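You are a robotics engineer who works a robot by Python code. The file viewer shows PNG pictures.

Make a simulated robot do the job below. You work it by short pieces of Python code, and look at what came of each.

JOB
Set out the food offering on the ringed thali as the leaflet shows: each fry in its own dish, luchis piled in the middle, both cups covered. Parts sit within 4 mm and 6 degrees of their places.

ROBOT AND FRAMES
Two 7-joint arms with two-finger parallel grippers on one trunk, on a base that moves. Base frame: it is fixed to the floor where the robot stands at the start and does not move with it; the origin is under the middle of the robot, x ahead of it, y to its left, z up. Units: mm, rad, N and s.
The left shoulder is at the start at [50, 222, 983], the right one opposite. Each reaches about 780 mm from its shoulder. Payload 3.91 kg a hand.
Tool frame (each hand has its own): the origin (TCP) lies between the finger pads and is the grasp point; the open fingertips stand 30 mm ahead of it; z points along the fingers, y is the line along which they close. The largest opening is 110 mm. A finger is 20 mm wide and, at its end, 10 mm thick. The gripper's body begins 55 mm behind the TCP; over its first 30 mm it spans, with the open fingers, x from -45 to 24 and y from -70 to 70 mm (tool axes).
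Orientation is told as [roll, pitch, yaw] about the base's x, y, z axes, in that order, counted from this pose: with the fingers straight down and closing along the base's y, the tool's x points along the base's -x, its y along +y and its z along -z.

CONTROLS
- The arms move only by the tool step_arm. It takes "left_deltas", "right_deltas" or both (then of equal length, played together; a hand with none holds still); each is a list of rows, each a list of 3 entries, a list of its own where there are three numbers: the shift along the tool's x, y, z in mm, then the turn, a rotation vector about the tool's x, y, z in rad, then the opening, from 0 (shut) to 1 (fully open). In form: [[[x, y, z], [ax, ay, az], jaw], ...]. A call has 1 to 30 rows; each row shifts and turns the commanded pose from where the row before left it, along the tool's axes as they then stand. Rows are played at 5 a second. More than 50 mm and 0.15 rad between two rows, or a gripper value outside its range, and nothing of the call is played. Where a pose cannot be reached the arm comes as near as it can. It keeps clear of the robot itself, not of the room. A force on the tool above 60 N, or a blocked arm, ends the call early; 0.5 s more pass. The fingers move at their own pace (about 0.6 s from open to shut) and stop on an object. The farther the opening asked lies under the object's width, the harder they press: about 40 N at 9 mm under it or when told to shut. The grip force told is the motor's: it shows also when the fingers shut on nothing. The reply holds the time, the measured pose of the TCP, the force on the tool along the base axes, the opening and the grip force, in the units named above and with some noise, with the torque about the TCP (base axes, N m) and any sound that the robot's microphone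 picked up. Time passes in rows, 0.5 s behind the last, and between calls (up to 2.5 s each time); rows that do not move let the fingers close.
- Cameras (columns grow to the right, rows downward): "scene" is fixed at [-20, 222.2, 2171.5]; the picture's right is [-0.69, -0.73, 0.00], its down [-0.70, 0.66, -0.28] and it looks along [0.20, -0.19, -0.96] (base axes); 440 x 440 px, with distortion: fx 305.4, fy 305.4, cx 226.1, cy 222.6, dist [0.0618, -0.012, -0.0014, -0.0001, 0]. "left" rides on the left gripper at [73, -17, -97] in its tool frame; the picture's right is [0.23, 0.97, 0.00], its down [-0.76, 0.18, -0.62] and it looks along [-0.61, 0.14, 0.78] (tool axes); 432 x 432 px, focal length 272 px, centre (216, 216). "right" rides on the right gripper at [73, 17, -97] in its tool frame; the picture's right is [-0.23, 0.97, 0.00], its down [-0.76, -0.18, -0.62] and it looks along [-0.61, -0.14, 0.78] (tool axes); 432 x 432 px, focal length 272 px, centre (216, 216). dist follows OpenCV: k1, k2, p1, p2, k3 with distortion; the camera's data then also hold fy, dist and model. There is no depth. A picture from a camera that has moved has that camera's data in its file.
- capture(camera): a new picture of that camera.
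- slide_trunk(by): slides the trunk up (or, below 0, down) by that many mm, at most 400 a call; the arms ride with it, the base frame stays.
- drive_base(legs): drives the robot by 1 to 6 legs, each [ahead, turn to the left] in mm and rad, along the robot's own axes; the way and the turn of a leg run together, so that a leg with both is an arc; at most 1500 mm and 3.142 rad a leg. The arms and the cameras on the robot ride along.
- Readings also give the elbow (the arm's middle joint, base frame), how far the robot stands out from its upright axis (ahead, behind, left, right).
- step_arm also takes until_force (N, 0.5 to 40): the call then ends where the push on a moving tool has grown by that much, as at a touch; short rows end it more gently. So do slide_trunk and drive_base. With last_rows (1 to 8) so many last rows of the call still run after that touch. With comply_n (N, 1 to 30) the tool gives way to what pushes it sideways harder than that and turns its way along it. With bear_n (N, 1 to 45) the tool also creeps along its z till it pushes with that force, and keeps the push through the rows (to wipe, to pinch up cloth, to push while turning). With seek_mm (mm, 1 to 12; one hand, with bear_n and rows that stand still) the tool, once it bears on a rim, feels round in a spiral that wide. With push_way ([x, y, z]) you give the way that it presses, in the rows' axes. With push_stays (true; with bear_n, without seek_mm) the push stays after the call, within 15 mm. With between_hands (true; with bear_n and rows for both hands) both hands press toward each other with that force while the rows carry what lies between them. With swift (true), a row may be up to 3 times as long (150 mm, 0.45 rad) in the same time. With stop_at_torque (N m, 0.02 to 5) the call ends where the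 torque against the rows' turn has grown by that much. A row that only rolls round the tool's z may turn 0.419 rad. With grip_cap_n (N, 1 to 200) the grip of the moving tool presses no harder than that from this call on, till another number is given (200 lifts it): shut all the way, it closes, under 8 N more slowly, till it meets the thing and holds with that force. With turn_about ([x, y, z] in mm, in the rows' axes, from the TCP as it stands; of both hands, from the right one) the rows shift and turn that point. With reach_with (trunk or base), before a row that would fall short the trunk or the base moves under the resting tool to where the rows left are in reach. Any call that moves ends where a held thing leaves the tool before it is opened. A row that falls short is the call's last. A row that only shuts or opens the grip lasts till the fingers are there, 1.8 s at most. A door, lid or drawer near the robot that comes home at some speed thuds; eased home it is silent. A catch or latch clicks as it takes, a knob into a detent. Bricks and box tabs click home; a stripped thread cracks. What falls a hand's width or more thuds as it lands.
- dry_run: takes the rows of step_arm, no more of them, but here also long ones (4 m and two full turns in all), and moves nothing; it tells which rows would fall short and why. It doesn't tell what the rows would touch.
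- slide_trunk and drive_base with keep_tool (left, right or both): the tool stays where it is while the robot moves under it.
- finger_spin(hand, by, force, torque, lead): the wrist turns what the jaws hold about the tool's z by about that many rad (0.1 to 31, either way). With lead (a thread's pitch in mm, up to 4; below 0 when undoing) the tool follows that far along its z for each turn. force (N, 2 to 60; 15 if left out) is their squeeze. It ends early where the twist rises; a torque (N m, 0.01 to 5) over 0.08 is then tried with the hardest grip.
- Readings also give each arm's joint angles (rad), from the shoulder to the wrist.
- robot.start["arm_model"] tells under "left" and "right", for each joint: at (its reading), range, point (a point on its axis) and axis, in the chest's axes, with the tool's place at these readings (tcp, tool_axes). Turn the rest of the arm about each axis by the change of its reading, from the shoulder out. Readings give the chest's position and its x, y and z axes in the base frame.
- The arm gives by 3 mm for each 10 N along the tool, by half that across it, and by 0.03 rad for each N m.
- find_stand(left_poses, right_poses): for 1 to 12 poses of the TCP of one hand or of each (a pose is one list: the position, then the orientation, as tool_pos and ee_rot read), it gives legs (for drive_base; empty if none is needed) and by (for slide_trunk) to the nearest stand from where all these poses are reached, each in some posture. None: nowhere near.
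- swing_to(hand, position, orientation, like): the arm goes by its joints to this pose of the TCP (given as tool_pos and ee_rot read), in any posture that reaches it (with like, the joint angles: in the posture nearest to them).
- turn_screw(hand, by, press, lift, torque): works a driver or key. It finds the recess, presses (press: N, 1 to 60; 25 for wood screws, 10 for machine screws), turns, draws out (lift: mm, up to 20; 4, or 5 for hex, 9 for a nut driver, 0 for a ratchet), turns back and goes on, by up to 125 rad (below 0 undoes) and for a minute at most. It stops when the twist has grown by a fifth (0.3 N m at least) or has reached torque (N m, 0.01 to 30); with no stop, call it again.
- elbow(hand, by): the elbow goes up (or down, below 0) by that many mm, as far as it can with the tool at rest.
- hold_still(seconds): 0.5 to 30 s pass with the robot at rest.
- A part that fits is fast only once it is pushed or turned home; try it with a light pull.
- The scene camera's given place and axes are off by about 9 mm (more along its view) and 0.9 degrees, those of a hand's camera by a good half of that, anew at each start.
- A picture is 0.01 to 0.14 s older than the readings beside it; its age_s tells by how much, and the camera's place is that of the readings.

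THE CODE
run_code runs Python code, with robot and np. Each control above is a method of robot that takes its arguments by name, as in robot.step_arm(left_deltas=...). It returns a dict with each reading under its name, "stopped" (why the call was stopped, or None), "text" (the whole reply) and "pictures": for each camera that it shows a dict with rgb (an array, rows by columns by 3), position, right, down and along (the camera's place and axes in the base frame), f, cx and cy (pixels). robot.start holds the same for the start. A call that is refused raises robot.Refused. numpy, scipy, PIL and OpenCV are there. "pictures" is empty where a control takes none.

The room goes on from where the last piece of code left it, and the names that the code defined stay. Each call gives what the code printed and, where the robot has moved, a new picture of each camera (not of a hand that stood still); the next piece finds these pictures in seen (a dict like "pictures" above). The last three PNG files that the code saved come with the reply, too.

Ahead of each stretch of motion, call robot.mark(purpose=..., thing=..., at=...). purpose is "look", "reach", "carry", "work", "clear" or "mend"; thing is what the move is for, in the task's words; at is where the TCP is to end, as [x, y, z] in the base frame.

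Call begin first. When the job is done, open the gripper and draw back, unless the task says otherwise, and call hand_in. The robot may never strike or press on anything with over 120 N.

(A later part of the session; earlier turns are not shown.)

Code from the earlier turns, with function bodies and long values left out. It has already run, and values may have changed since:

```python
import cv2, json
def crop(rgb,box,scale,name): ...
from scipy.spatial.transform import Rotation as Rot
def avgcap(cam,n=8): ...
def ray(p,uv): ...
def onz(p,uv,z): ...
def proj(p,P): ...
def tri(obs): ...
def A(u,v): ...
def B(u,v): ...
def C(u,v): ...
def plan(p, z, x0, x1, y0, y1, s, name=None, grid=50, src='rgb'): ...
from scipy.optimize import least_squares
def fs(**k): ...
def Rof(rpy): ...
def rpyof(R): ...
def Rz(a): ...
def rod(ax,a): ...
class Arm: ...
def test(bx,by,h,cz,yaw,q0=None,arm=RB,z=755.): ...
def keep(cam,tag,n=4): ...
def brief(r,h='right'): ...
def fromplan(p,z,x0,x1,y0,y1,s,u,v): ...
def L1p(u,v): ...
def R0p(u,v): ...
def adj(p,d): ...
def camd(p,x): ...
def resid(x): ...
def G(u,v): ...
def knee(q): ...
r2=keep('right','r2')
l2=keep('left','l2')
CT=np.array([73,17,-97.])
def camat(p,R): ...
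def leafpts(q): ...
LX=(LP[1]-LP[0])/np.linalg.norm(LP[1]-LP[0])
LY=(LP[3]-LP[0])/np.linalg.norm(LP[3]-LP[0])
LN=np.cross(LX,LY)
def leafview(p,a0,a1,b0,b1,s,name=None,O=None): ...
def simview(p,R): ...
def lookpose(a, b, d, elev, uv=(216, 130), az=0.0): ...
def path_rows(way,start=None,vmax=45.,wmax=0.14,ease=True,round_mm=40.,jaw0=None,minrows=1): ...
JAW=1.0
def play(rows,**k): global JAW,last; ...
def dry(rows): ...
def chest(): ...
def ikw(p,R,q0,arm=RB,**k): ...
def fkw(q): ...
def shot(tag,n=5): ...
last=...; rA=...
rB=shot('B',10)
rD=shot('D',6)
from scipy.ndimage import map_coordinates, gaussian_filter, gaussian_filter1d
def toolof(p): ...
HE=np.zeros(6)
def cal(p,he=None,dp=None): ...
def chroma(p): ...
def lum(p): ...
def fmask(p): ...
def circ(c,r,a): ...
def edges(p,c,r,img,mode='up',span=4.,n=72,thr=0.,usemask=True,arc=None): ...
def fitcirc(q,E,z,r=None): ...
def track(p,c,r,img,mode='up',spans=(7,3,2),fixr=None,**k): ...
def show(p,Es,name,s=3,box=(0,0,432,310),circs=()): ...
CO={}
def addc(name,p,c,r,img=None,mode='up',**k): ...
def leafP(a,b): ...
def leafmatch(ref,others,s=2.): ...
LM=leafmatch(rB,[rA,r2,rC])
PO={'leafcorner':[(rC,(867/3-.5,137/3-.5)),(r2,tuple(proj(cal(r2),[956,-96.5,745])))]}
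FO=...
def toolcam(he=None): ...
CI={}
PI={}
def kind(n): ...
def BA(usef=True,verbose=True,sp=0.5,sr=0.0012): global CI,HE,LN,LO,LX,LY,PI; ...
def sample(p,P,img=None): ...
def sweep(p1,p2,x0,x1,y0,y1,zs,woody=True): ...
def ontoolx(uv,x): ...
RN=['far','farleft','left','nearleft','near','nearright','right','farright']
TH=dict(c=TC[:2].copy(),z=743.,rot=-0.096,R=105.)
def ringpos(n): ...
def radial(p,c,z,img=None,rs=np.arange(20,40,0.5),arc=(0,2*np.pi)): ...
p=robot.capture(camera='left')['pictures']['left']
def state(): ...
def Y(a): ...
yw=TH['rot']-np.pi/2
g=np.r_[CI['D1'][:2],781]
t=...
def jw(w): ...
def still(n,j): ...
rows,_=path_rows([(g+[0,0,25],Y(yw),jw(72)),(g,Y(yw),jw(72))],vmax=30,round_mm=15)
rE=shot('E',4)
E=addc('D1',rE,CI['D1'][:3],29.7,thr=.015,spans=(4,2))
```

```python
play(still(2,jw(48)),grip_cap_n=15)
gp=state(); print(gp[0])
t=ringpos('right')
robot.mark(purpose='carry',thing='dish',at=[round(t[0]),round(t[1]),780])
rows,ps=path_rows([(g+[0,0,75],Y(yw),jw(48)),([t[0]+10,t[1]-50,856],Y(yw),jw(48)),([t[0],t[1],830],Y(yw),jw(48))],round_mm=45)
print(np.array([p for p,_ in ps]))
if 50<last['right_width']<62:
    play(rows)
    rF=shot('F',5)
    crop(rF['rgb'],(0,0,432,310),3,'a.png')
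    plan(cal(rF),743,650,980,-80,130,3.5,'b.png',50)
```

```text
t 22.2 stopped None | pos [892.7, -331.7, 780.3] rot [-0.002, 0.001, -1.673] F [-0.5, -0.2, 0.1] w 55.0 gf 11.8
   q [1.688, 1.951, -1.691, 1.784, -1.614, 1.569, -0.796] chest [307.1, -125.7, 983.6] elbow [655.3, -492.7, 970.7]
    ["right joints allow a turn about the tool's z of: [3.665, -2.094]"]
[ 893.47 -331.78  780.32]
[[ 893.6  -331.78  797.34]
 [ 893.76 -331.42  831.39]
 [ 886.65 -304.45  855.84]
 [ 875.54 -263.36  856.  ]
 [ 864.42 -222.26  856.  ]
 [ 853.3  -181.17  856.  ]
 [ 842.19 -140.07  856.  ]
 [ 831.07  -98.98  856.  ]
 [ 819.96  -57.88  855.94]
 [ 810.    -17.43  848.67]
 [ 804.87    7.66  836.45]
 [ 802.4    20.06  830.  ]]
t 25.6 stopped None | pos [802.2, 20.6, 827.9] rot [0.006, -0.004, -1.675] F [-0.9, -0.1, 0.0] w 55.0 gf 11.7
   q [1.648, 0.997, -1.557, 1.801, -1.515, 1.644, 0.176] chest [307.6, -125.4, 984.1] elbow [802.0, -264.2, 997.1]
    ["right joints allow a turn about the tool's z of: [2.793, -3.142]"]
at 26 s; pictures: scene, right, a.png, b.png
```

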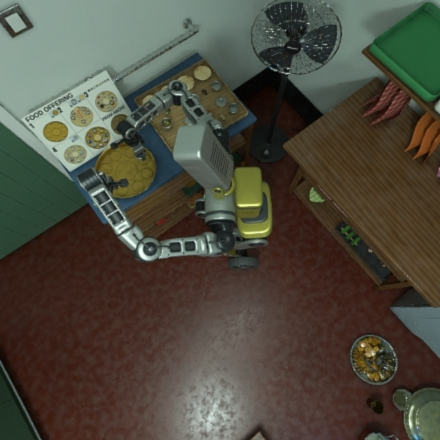

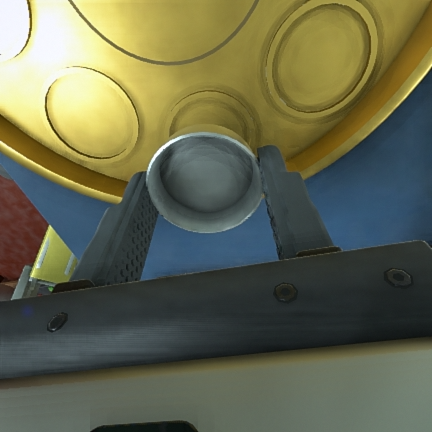

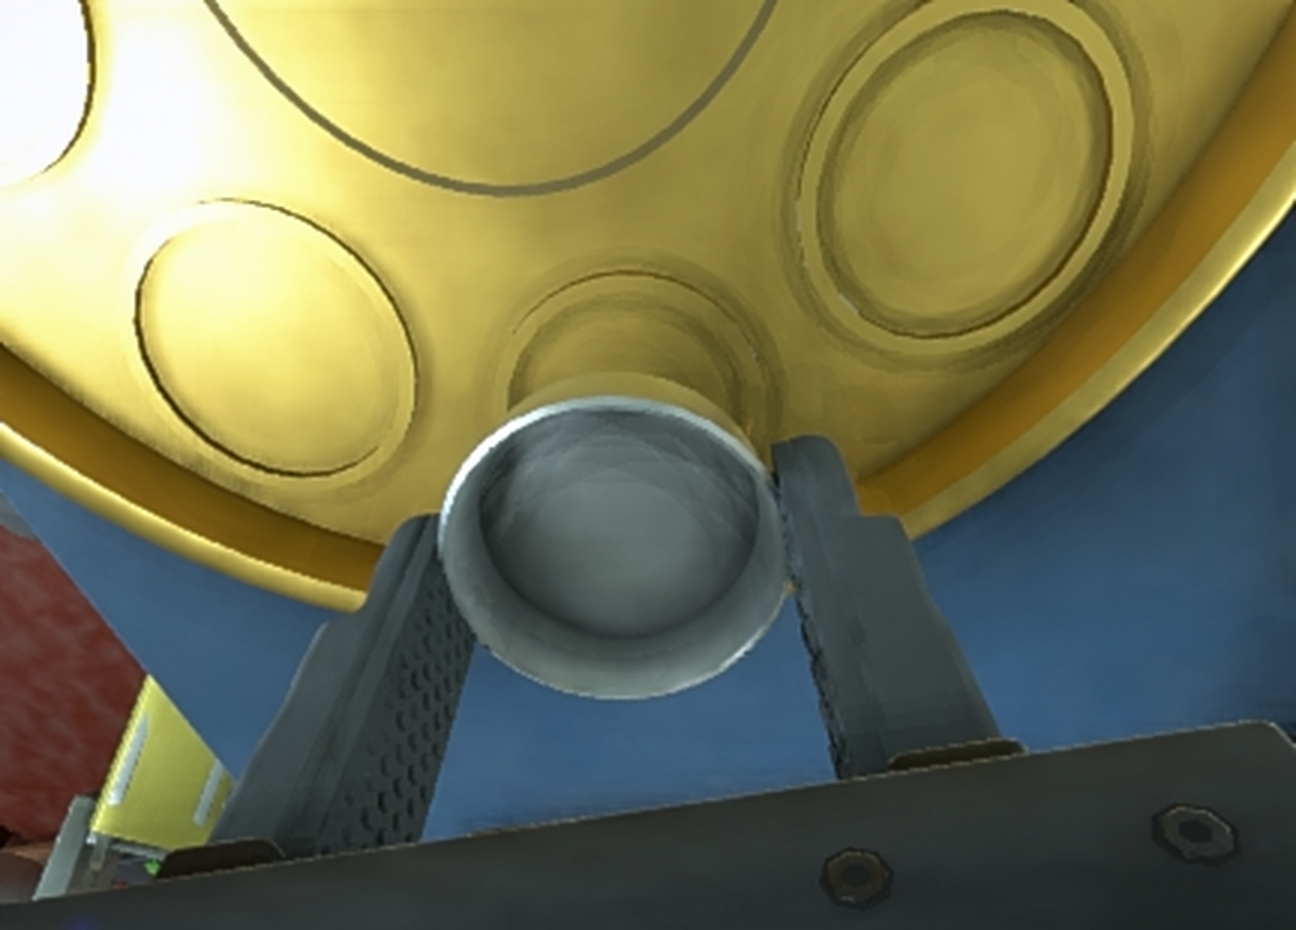

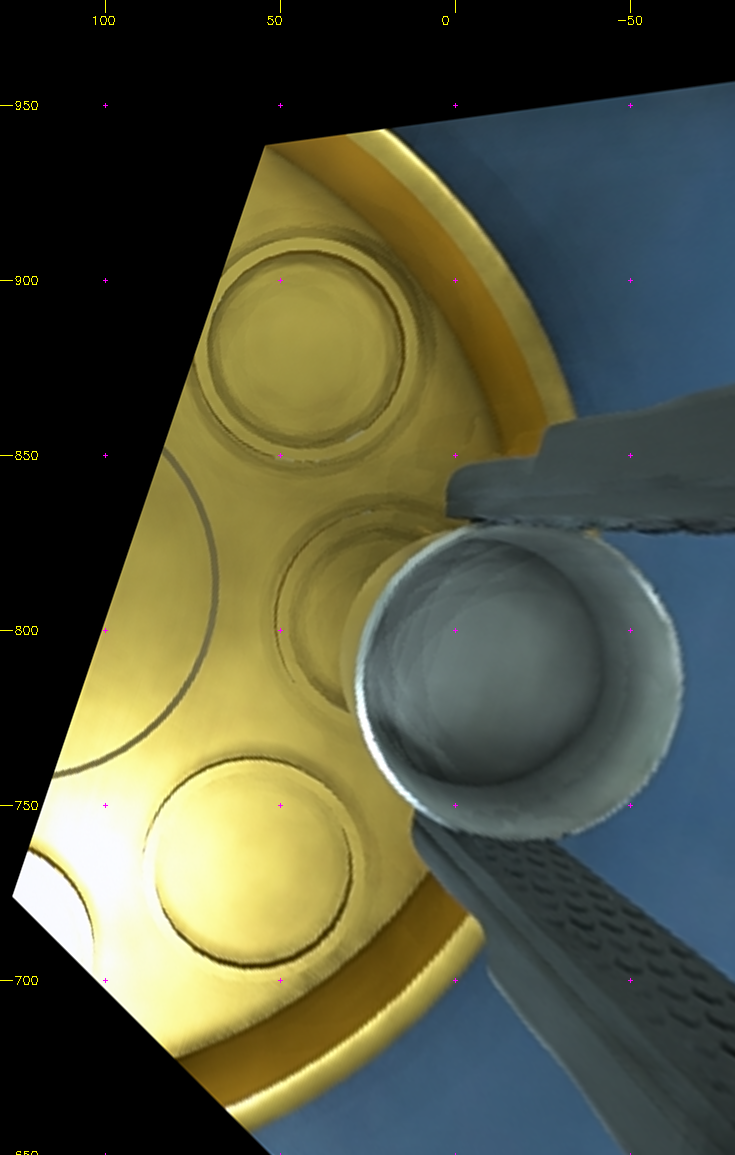

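```python
TH.update(rin=28.,rout=31.5,h=1.0,rc=55.3)
TO=[]
def heldmask(p,E,held):
    if held is None or len(E)==0: return E
    tcm=toolcam(); r,z0,z1=held; a=np.linspace(0,6.283,40)
    hull=cv2.convexHull(np.vstack([proj(tcm,circ([0,0,z],r,a)) for z in(z0,z1)]).astype(np.float32))
    return np.array([e for e in E if cv2.pointPolygonTest(hull,(float(e[0]),float(e[1])),True)<-3]).reshape(-1,2)
def addthali(p,rings,held=None,span=2.,thr=1.0):
    global TO
    TO=[o for o in TO if o[0] is not p]; Es=[]; q=cal(p); im=np.log(lum(p)+10)*110
    for n in rings:
        c=ringpos(n); d=c-q['position']; a0=np.arctan2(d[1],d[0])
        if n=='ctr': todo=[('c',TH['rc'],None,0)]
        else: todo=[('in',TH['rin'],(a0-1.2,a0+1.2),TH['h']),('out',TH['rout'],(a0+np.pi-1.0,a0+np.pi+1.0),TH['h'])]
        for k,r,arc,dz in todo:
            E=heldmask(p,edges(p,c+[0,0,dz],r,im,'ridge',span if n!='ctr' else 4,n=72 if n=='ctr' else 24,thr=thr,arc=arc),held)
            if len(E)>=6: TO.append((p,n,k,E)); Es.append(E)
    return Es
def thvec(): return np.r_[TH['c'],TH['z'],TH['rot']*100,TH['R'],TH['rin'],TH['rout'],TH['h'],TH['rc']]
def BA(verbose=True,sp=0.5,sr=0.0012):
    global HE,CI,PI
    cn=list(CO); pn=list(PO); pics=[]
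    for lst in list(CO.values())+list(PO.values())+[o for _,o in LM]+[[(o[0],0) for o in TO]]:
        for p,_ in lst:
            if not any(p is k for k in pics): pics.append(p)
    ix={id(p):i for i,p in enumerate(pics)}
    c0=[]
    for n in cn:
        if n in CI: c0.append(CI[n])
        else:
            p,E=CO[n][0]; c,r,_=fitcirc(cal(p),E,765.); c0.append(np.r_[c,r])
    p0=[PI[n] if n in PI else tri([(cal(p),uv) for p,uv in PO[n]])[0] for n in pn]
    x0=np.r_[HE,10,1,30,2,0,-0.028,np.concatenate([p.get('dp',np.zeros(6)) for p in pics]),np.ravel(c0),np.ravel(p0),29.7,763,thvec()]
    o1=12;o2=o1+6*len(pics);o3=o2+4*len(cn);o4=o3+3*len(pn);o5=o4+2
    prs=[[(o[0][1],uv) for _,o in LM for p,uv in o[1:] if p is p_] for p_ in(rA,r2)]
    def res(x,rep=False):
        he=x[:6]; Q=[cal(p,he,x[o1+6*i:o1+6*i+6]) for i,p in enumerate(pics)]
        r=[he[:3]/4,he[3:]/0.007,[(x[6]-10)/.3,(x[7]-1)/1,(x[8]-30)/.4],x[9:12]/[30,.1,.1],(x[o1:o2].reshape(-1,6)/[sp,sp,sp,sr,sr,sr]).ravel()]
        rf=np.ravel(proj(toolcam(he),[[sx*x[6],sy*(w/2+x[7]),x[8]] for w,sx,sy,_ in FO])-np.array([f[3] for f in FO])); r.append(rf/0.7)
        N=LN+x[10]*LX+x[11]*LY; O=leafP(300,100)+x[9]*LN
        for p_,pr in zip((rA,r2),prs):
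            q=Q[ix[id(rB)]]; d=ray(q,[a for a,b in pr]); P=q['position']+d*(((O-q['position'])@N)/(d@N))[:,None]
            r.append(np.ravel(proj(Q[ix[id(p_)]],P)-np.array([b for a,b in pr]))/0.3)
        info=[]
        def cres(p,E,c,rad,nm,sig=0.35):
            q=Q[ix[id(p)]]; P=np.atleast_2d(onz(q,E,c[2])); e=np.linalg.norm(P[:,:2]-c[:2],axis=1)-rad
            px=np.linalg.norm(c[:3]-q['position'])/272
            r.append(e/px/(sig*np.sqrt(max(len(E),10)/10)))
            if rep: info.append('%s/%s %.2f'%(nm,p['tag'],np.sqrt(np.mean(e**2))))
        for i,n in enumerate(cn):
            c=x[o2+4*i:o2+4*i+4]
            for p,E in CO[n]: cres(p,E,c[:3],c[3],n,0.5)
            if kind(n)=='dish': r.append([(c[3]-x[o4])/0.1,(c[2]-x[o4+1])/0.2])
            r.append([(c[2]-765)/50])
        t=x[o5:]; r.append([(t[7]-1)/0.5])
        for p,n,k,E in TO:
            if n=='ctr': cres(p,E,t[:3],t[8],n,0.25)
            else:
                a=t[3]/100+RN.index(n)*np.pi/4
                cres(p,E,np.array([t[0]+t[4]*np.cos(a),t[1]+t[4]*np.sin(a),t[2]+t[7]]),t[5] if k=='in' else t[6],n+k,0.6)
        for i,n in enumerate(pn):
            for p,uv in PO[n]:
                e=proj(Q[ix[id(p)]],x[o3+3*i:o3+3*i+3])-uv; r.append(e/0.6)
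        if rep: print(' '.join(info))
        return np.concatenate(r)
    xs=np.r_[[1,1,1,.003,.003,.003],1,1,1,1,.003,.003,[1,1,1,.003,.003,.003]*len(pics),np.ones(len(x0)-o2)]
    s=least_squares(res,x0,x_scale=xs,loss='soft_l1',f_scale=1.,max_nfev=25); x=s.x
    sd=np.sqrt(np.abs(np.diag(np.linalg.pinv(s.jac.T@s.jac))))
    HE=x[:6].copy()
    for i,p in enumerate(pics): p['dp']=x[o1+6*i:o1+6*i+6].copy()
    CI={n:x[o2+4*i:o2+4*i+4].copy() for i,n in enumerate(cn)}; PI={n:x[o3+3*i:o3+3*i+3].copy() for i,n in enumerate(pn)}
    t=x[o5:]; TH.update(c=t[:2].copy(),z=t[2],rot=t[3]/100,R=t[4],rin=t[5],rout=t[6],h=t[7],rc=t[8])
    print('cost %.1f HE'%s.cost,HE[:3],HE[3:]*1000,'sd',sd[:3],sd[3:6]*1000,'finger',x[6:9],'dish r,z',x[o4:o5],sd[o4:o5]); print('thali',t,'sd',sd[o5:])
    if verbose:
        res(x,True)
        for i,n in enumerate(cn): print(n,CI[n],'sd',sd[o2+4*i:o2+4*i+4])
        for p in pics: print(p['tag'],p['dp'][:3],p['dp'][3:]*1000)
CO.pop('ctr',None)
addthali(r2,['ctr','far','farleft','left','near','nearright','right','farright'],span=1.5)
Es=addthali(rF,['ctr','near','nearright','right','farright'],held=(31,17,36),span=3.5,thr=1.5)
import time; t0=time.time(); BA(); print(time.time()-t0)
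show(rF,Es,'a.png')
def inhand(p,zt,r,img=None,c0=(0,0),**k):
    pp=dict(p); c=camat(np.zeros(3),np.eye(3)); pp.update(c); pp['Rt']=np.eye(3); pp['dp']=np.zeros(6)
    E,c,r,e=track(pp,[c0[0],c0[1],zt],r,chroma(p) if img is None else img,**k); return c,r,e,len(E)
print('in hand',inhand(rF,gp[0][2]-CI['D1'][2],29.6,thr=.015,spans=(4,2)),inhand(rE,780.8-CI['D1'][2],29.6,thr=.015,spans=(4,2)))
print(state()[0],ringpos('right'))
```

```text
cost 70.5 HE [-2.45  5.2  -0.01] [ 3.75 -0.97 -4.73] sd [0.5  0.39 0.63] [1.8  2.2  2.34] finger [ 9.86  0.98 29.94] dish r,z [ 29.83 762.59] [0.22 1.36]
thali [813.9  122.75 744.12 -10.4  103.43  27.41  31.33   1.33  55.14] sd [0.54 0.7  1.02 0.26 0.37 0.23 0.16 0.37 0.22]
D1/D 0.25 D1/C 0.79 D1/E 0.24 D2/D 0.33 lidA/D 0.26 lidA/C 0.45 cupS/C 0.26 cupS/r2 0.36 D4/C 0.46 ctr/r2 0.13 farin/r2 0.28 farout/r2 0.42 farleftin/r2 0.25 farleftout/r2 0.21 leftin/r2 0.36 leftout/r2 0.17 nearin/r2 0.19 nearout/r2 0.19 nearrightin/r2 0.22 nearrightout/r2 0.58 rightin/r2 0.25 rightout/r2 0.47 farrightin/r2 0.20 farrightout/r2 0.34 ctr/F 0.42 nearout/F 0.06 nearrightin/F 0.08 nearrightout/F 0.15 rightout/F 0.14 farrightin/F 0.14 farrightout/F 1.01
D1 [ 893.29 -332.52  762.59   29.82] sd [0.52 0.79 1.34 0.22]
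D2 [ 882.65 -404.55  762.59   29.82] sd [0.65 1.22 1.37 0.23]
lidA [ 805.63 -304.85  753.2    30.31] sd [0.8  0.73 1.33 0.24]
cupS [ 862.39 -194.7   782.54   29.54] sd [0.48 0.78 1.74 0.24]
D4 [ 715.35 -287.64  762.6    29.85] sd [1.09 1.07 1.37 0.24]
D [-0.05 -0.2   0.07] [-0.31 -0.03 -0.3 ]
C [-0.49  0.08 -0.28] [ 1.29  0.93 -0.27]
E [0.55 0.13 0.12] [ 0.03 -0.07  0.13]
r2 [0.01 0.58 0.26] [ 2.14 -0.67  0.24]
B [ 0.18 -0.52  0.09] [ 0.06 -0.12 -0.58]
A [-0.36  0.27 -0.12] [0.2  0.56 0.29]
F [ 0.15 -0.31 -0.16] [-0.26 -0.15  0.44]
2.5530006885528564
in hand (array([-0.54, -0.44, 17.73]), np.float64(29.51422663101202), np.float64(0.09311432840740608), 25) (array([-0.75, -0.67, 18.21]), np.float64(29.750753928309734), np.float64(0.1467360192720193), 59)
[802.47  22.44 827.39] [803.16  19.88 744.12]
at 26 s; pictures: a.png
```

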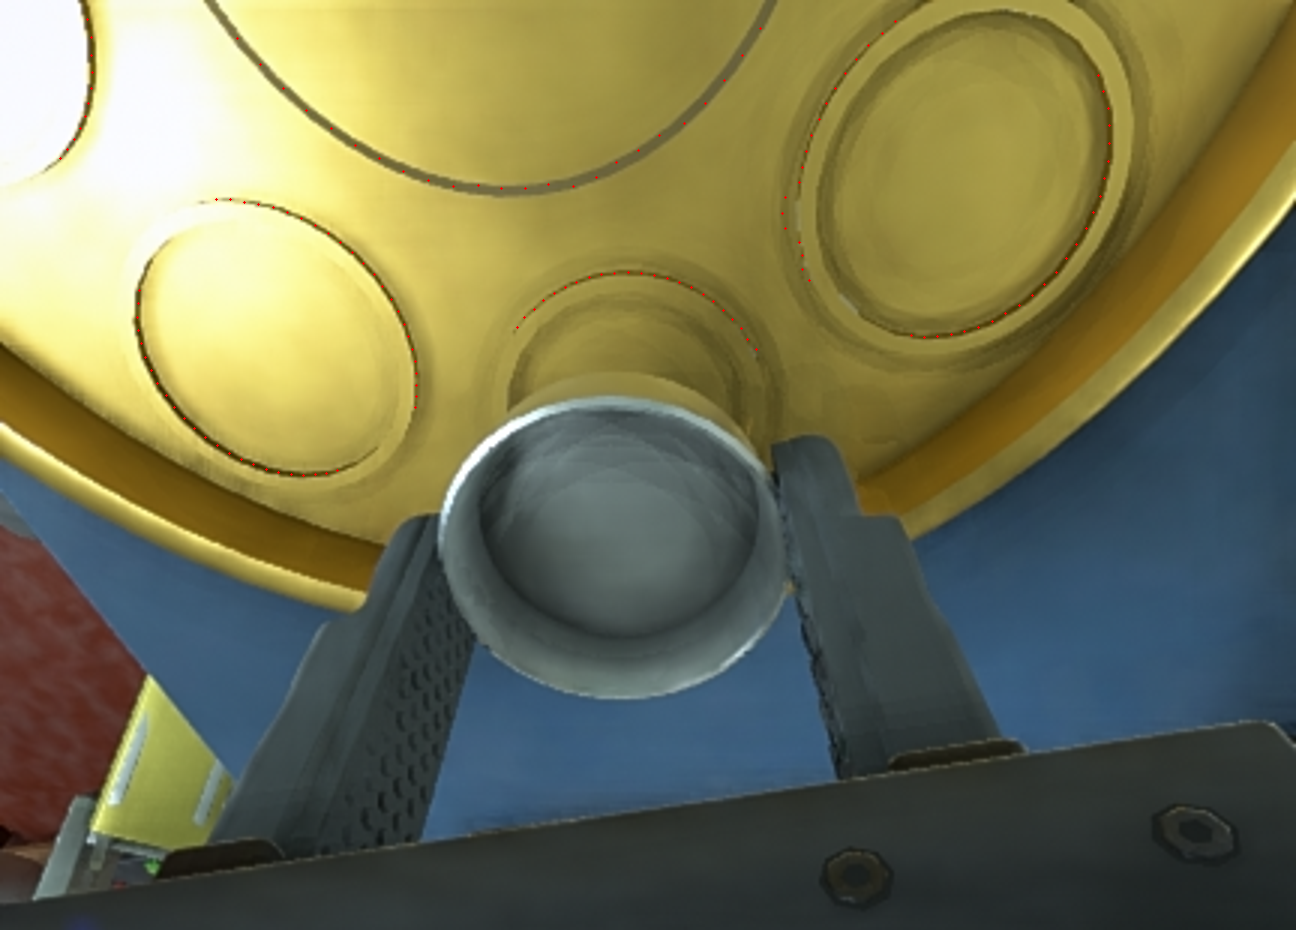

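```python
def goto(way,**k):
    pk={a:k.pop(a) for a in list(k) if a in('vmax','wmax','round_mm','ease','minrows')}
    rows,_=path_rows(way,**pk); return play(rows,**k)
def pr_state(tgt=None):
    p,R=state(); print('   state',p,rpyof(R)*1000,'' if tgt is None else p-np.array(tgt)); return p,R
yw=TH['rot']-np.pi/2
off=np.array([-0.54,-0.3,0]); t=ringpos('right'); tg=np.r_[t[:2],779.6]-Y(yw)@off
goto([(tg+[0,0,8],Y(yw),JAW)],vmax=22); pr_state(tg)
goto([(tg,Y(yw),JAW)],vmax=4,ease=False,until_force=4); pr_state(tg)
rG=shot('G',4); print(inhand(rG,17.7,29.6,thr=.015,spans=(4,2)))
crop(rG['rgb'],(0,0,432,310),3,'a.png')
```

```text
t 26.5 stopped None | pos [802.9, 18.1, 789.4] rot [-0.002, 0.001, -1.675] F [0.0, -1.0, 0.2] w 55.0 gf 11.6
   q [1.569, 1.012, -1.583, 1.81, -1.573, 1.557, 0.166] chest [307.6, -125.4, 984.1] elbow [806.0, -268.8, 985.4]
    ["right joints allow a turn about the tool's z of: [2.793, -3.142]"]
   state [804.83  18.43 789.2 ] [   -1.09     1.66 -1674.66] [ 1.32 -1.96  9.6 ]
t 27.6 stopped None | pos [802.8, 21.1, 779.0] rot [-0.002, -0.001, -1.676] F [1.0, -1.9, 0.7] w 55.0 gf 11.8
   q [1.552, 1.002, -1.59, 1.803, -1.587, 1.539, 0.173] chest [307.6, -125.5, 984.1] elbow [803.0, -264.9, 976.6]
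    ["right joints allow a turn about the tool's z of: [2.793, -3.142]"]
   state [803.15  20.42 780.54] [   -0.42    -1.88 -1676.32] [-0.37  0.03  0.94]
(array([-1.07, -0.34, 17.7 ]), np.float64(29.766712644595465), np.float64(0.0729439937327605), 45)
at 28 s; pictures: scene, right, a.png
```

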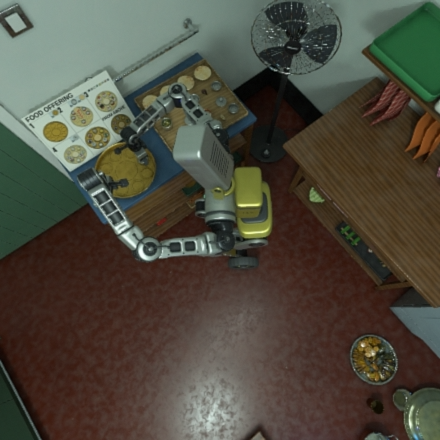

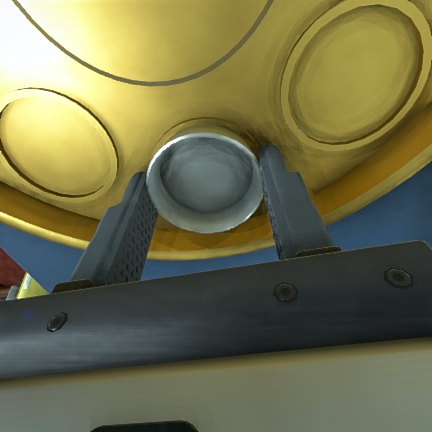

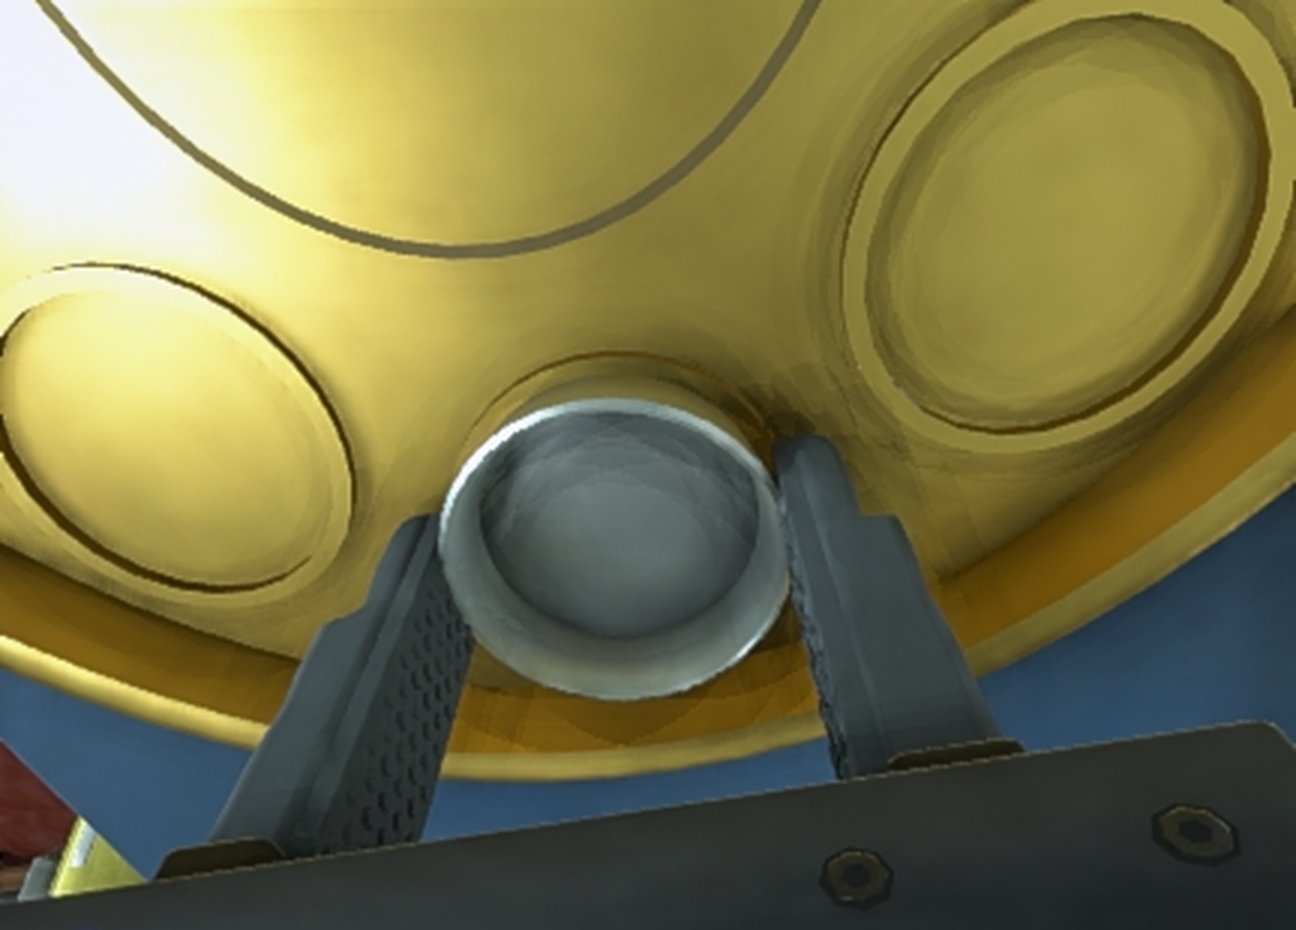

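```python
def resect(p,rings,held=None,spans=(3.5,1.5),thr=1.5,verbose=True):
    for sp in spans:
        Es=addthali(p,rings,held,span=sp,thr=thr); obs=[o for o in TO if o[0] is p]
        def res(d):
            q=cal(p,None,d); r=[d/[.8,.8,.8,.002,.002,.002]]
            for _,n,k,E in obs:
                c=ringpos(n)+[0,0,0 if n=='ctr' else TH['h']]; rad={'c':TH['rc'],'in':TH['rin'],'out':TH['rout']}[k]
                e=np.linalg.norm(np.atleast_2d(onz(q,E,c[2]))[:,:2]-c[:2],axis=1)-rad
                r.append(e/(np.linalg.norm(c-q['position'])/272)/((0.25 if n=='ctr' else .6)*np.sqrt(max(len(E),10)/10)))
            return np.concatenate(r)
        s=least_squares(res,p.get('dp',np.zeros(6)),x_scale=[1,1,1,.003,.003,.003],loss='soft_l1'); p['dp']=s.x
    if verbose: print('   resect',p['tag'],[(n,k,len(E)) for _,n,k,E in obs],'dp',s.x[:3],s.x[3:]*1000,'cost %.1f'%s.cost)
    return Es
def truetool(p):
    P,R=toolof(p); d=p.get('dp',np.zeros(6)); R2=Rot.from_rotvec(d[3:]).as_matrix()@R
    return p['position']+d[:3]-R2@CT,R2
Es=resect(rG,RN+['ctr'],held=(31,17,36))
P,R=truetool(rG); print(P,rpyof(R)*1000,'dish',P+R@[-1.07,-0.34,17.7],'ring',ringpos('right'))
print(truetool(rF)[0])
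show(rG,Es,'a.png')
```

```text
resect G [('nearright', 'in', 18), ('nearright', 'out', 20), ('farright', 'in', 15), ('farright', 'out', 12), ('ctr', 'c', 24)] dp [-0.04  1.33 -2.17] [-0.41  0.42  0.89] cost 55.1
[803.13  21.69 778.41] [   -0.8     -2.33 -1675.44] dish [802.66  20.62 760.71] ring [803.16  19.88 744.12]
[802.67  22.09 827.25]
at 28 s; pictures: a.png
```

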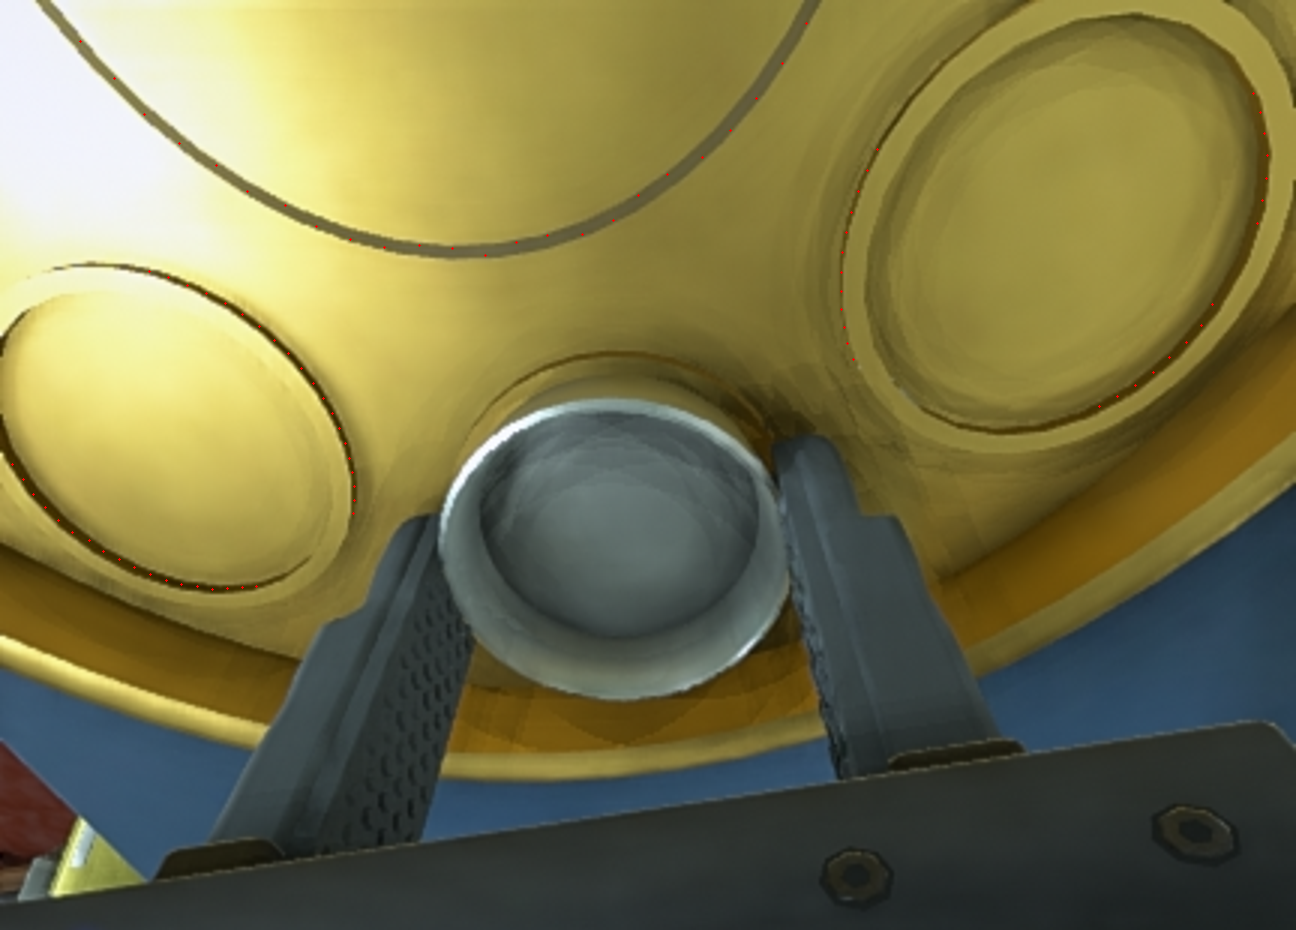

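```python
EST=[*truetool(rG),0.3]
EST[0]=0.5*(EST[0]+np.array([803.0,20.9,779.6]))
def state(): return EST[0].copy(),EST[1].copy()
def fuse(Pm,Rm,var):
    k=EST[2]/(EST[2]+var); EST[0]=EST[0]+k*(Pm-EST[0])
    EST[1]=Rot.from_rotvec(k*Rot.from_matrix(Rm@EST[1].T).as_rotvec()).as_matrix()@EST[1]; EST[2]*=(1-k)
def meas():
    P1,R1=toolof(robot.capture(camera='right')['pictures']['right']); P2=np.array(last['right_tool_pos']); R2=Rof(last['right_ee_rot'])
    return 0.45*P1+0.55*P2,Rot.from_matrix([R1,R2]).mean().as_matrix()
def play(rows,quiet=False,**k):
    global last,JAW
    for i in range(0,len(rows),30):
        ch=rows[i:i+30]; last=robot.step_arm(right_deltas=ch,**k); JAW=ch[-1][2]; L=0
        for d,w,j in ch:
            EST[0]=EST[0]+EST[1]@np.array(d); EST[1]=EST[1]@Rot.from_rotvec(w).as_matrix(); L+=np.linalg.norm(d)
        if last['stopped']: EST[2]=100; break
    if L>1.5 or last['stopped']:
        Pm,Rm=meas(); inn=Pm-EST[0]; EST[2]+=0.05+min(L,300)/300*0.2
        if np.linalg.norm(inn)>4: EST[2]=100
        fuse(Pm,Rm,0.35)
    else: inn=np.zeros(3)
    print('t %.1f'%last['t'],'STOPPED: %s'%last['stopped'] if last['stopped'] else '','est',EST[0],rpyof(EST[1])*1000,'inn',inn,'F',last['right_force'],'w',last['right_width'],'gf',last['right_finger_force'])
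    if not quiet: print('     q',last['right_joint angles'],'elbow',last['right_elbow'],'chest z',last['chest position'][2])
    extra=[l for l in last['text'].split('\n') if not l.startswith(('t:','left_','right_','trunk travel','robot x','stands out','chest ','right joints allow'))]
    if extra: print('   ',extra)
    return last
def shot(tag,n=4):
    p=keep('right',tag,n); P,R=state(); p.update(camat(P,R)); p['Rt']=R; p['tool']=(P,R); p['w']=last['right_width']; return p
def edges(p,c,r,img,mode='up',span=4.,n=72,thr=0.,usemask=True,arc=None):
    q=cal(p); a=np.linspace(0,2*np.pi,n,endpoint=False) if arc is None else np.linspace(arc[0],arc[1],n)
    u0=proj(q,circ(c,r,a)); u1=proj(q,circ(c,r,a+1e-3)); t=u1-u0; t/=np.linalg.norm(t,axis=1,keepdims=True); nr=np.stack([t[:,1],-t[:,0]],1)
    g1=((proj(q,circ(c,r+1,a))-u0)*nr).sum(1); nr*=np.sign(g1)[:,None]
    s=np.arange(-span-3,span+3.01,0.1); m=fmask(p) if usemask else np.zeros((432,432)); out=[]
    front=(circ(c,r,a)-q['position'])@q['along']>20
    for i in range(len(a)):
        pts=u0[i]+s[:,None]*nr[i]
        if not front[i] or pts.min()<1 or pts.max()>430: continue
        if m[np.round(pts[15:-15,1]).astype(int),np.round(pts[15:-15,0]).astype(int)].any(): continue
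        v=np.mean([map_coordinates(img,[pts[:,1]+k*t[i,1],pts[:,0]+k*t[i,0]],order=1) for k in(-1,0,1)],0)
        sg=max(7,7.5*abs(g1[i]))
        g={'up':lambda:gaussian_filter1d(v,6,order=1)*10,'down':lambda:-gaussian_filter1d(v,6,order=1)*10,'ridge':lambda:gaussian_filter1d(v-v.mean(),sg,order=2)*sg*sg*2}[mode]()
        g[:30]=-9e9;g[-30:]=-9e9; j=np.argmax(g)
        if g[j]>thr and 30<j<len(s)-31: out.append(pts[j])
    return np.array(out).reshape(-1,2)
p0,R0_=state()
robot.mark(purpose='clear',thing='dish',at=np.round(p0+[0,0,70]).tolist())
play(still(2,jw(67)))
goto([(p0+[0,0,72],R0_,jw(70))],vmax=35)
rH=shot('H'); Es=resect(rH,RN+['ctr'])
E=addc('rightdish',rH,ringpos('right')+[0,0,17.5],29.7,thr=.015,spans=(4,2)); print(ringpos('right'))
show(rH,Es+[E],'a.png')
```

```text
t 28.3  est [803.07  21.3  779.01] [   -0.8     -2.33 -1675.44] inn [0. 0. 0.] F [0.3, 0.1, -0.3] w 66.9 gf 0.2
     q [1.55, 1.002, -1.59, 1.803, -1.587, 1.539, 0.173] elbow [803.0, -264.9, 976.6] chest z 984.1
t 29.4  est [802.92  21.38 851.63] [   -1.41    -1.65 -1675.29] inn [-0.28  0.16  1.17] F [-0.7, 0.4, 0.2] w 70.7 gf 0.2
     q [1.696, 0.991, -1.541, 1.782, -1.471, 1.689, 0.169] elbow [804.4, -264.9, 1005.8] chest z 984.4
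   resect H [('near', 'out', 11), ('nearright', 'in', 24), ('nearright', 'out', 24), ('right', 'in', 13), ('right', 'out', 18), ('farright', 'in', 24), ('farright', 'out', 19), ('ctr', 'c', 24)] dp [0.63 0.28 0.28] [ 3.82 -0.35 -0.07] cost 11.8
rightdish H 72 [803.41  21.21 761.62] r 29.43 e 0.12
[803.16  19.88 744.12]
at 29 s; pictures: scene, right, a.png
```

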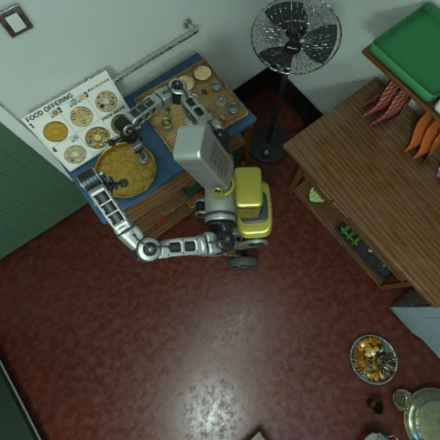

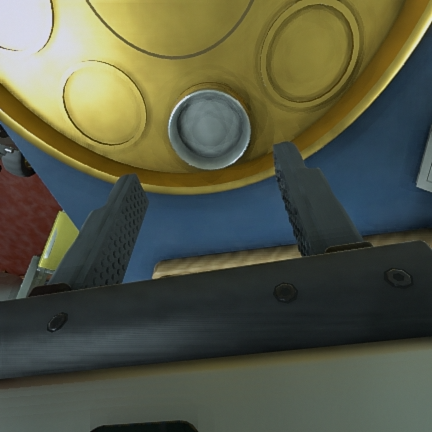

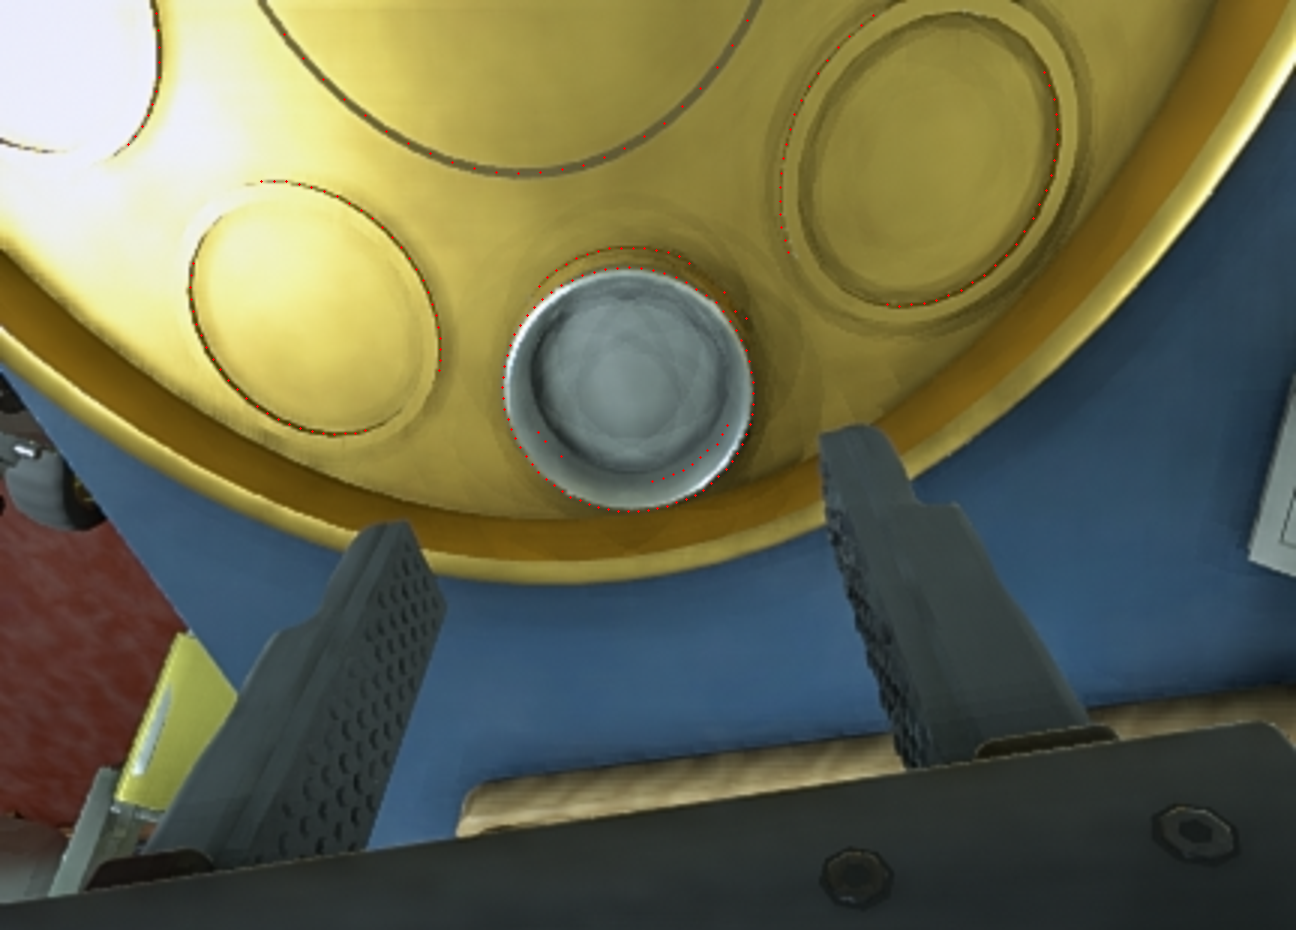

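```python
OCC={'right'}
def addthali(p,rings,held=None,span=2.,thr=1.0):
    global TO
    TO=[o for o in TO if o[0] is not p]; Es=[]; q=cal(p); im=np.log(lum(p)+10)*110
    occ=p.setdefault('occ',set(OCC)); a_=np.linspace(0,6.283,30); hulls=[]
    for n in occ:
        c=ringpos(n); r,hh=(30.5,18) if n not in('ctr','nearleft','nearright') else ((50,50) if n=='ctr' else (31,48))
        P=np.vstack([circ(c+[0,0,z],r-(4 if z==3 else 0),a_) for z in(3,hh)])
        if ((P-q['position'])@q['along']).min()>15: hulls.append(cv2.convexHull(proj(q,P).astype(np.float32)))
    for n in rings:
        c=ringpos(n); d=c-q['position']; a0=np.arctan2(d[1],d[0])
        if n=='ctr': todo=[('c',TH['rc'],None,0)]
        else: todo=[('in',TH['rin'],(a0-1.2,a0+1.2),TH['h']),('out',TH['rout'],(a0+np.pi-1.0,a0+np.pi+1.0),TH['h'])][n in occ:]
        for k,r,arc,dz in todo:
            E=heldmask(p,edges(p,c+[0,0,dz],r,im,'ridge',span if n!='ctr' else span+1,n=72 if n=='ctr' else 24,thr=thr,arc=arc),held)
            E=np.array([e for e in E if all(cv2.pointPolygonTest(h,(float(e[0]),float(e[1])),True)<-2.5 for h in hulls)]).reshape(-1,2)
            if len(E)>=6: TO.append((p,n,k,E)); Es.append(E)
    return Es
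for p in(r2,rF,rG): p['occ']=set()
addthali(rF,RN+['ctr'],held=(31,17,36),span=2,thr=1.5); addthali(rG,RN+['ctr'],held=(31,17,36),span=2,thr=1.5); addthali(rH,RN+['ctr'],span=2,thr=1.5)
CI['rightdish']=np.r_[803.4,21.2,761.6,29.4]; CO.pop('rightdish'); 
BA(verbose=False,sp=0.7,sr=0.0015)
yw=-1.67; g=np.r_[CI['D2'][:2],781]
robot.mark(purpose='reach',thing='dish',at=np.round(g).tolist())
goto([(g+[-20,80,85],Y(yw),jw(72)),(g+[0,0,62],Y(yw),jw(72))])
rI=shot('I'); 
Es=[addc('D2',rI,CI['D2'][:3],29.7,thr=.015,spans=(4,2)),addc('D3',rI,[858,-548,762.6],29.7,thr=.015,spans=(6,3,2)),addc('lidB',rI,[775,-505,753],30.2,thr=.015,spans=(7,3,2))]
show(rI,Es,'a.png'); plan(cal(rI),755,650,1080,-620,-300,2.6,'b.png',50)
```

```text
cost 53.8 HE [-2.52  5.43  0.  ] [ 5.49 -0.42 -4.85] sd [0.51 0.34 0.66] [1.41 2.15 2.43] finger [ 9.87  0.99 29.95] dish r,z [ 29.87 762.45] [0.24 1.51]
thali [813.57 121.57 745.33 -10.34 102.93  27.29  31.18   1.36  54.76] sd [0.49 0.66 1.05 0.26 0.39 0.19 0.14 0.29 0.21]
t 32.2  est [ 882.09 -405.75  841.87] [   -1.78     3.64 -1671.95] inn [-0.84 -1.8  -2.04] F [-0.4, 0.6, -0.1] w 71.5 gf 0.1
     q [1.553, 2.089, -1.407, 1.702, -1.536, 1.716, -1.016] elbow [618.5, -513.1, 988.3] chest z 983.9
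D2 I 72 [ 882.05 -402.16  762.44] r 29.59 e 0.14
D3 I 0 [ 858.  -548.   762.6] r 29.70 e 9.00
lidB I 15 [ 775.61 -502.76  753.  ] r 29.62 e 0.09
at 32 s; pictures: scene, right, a.png, b.png
```

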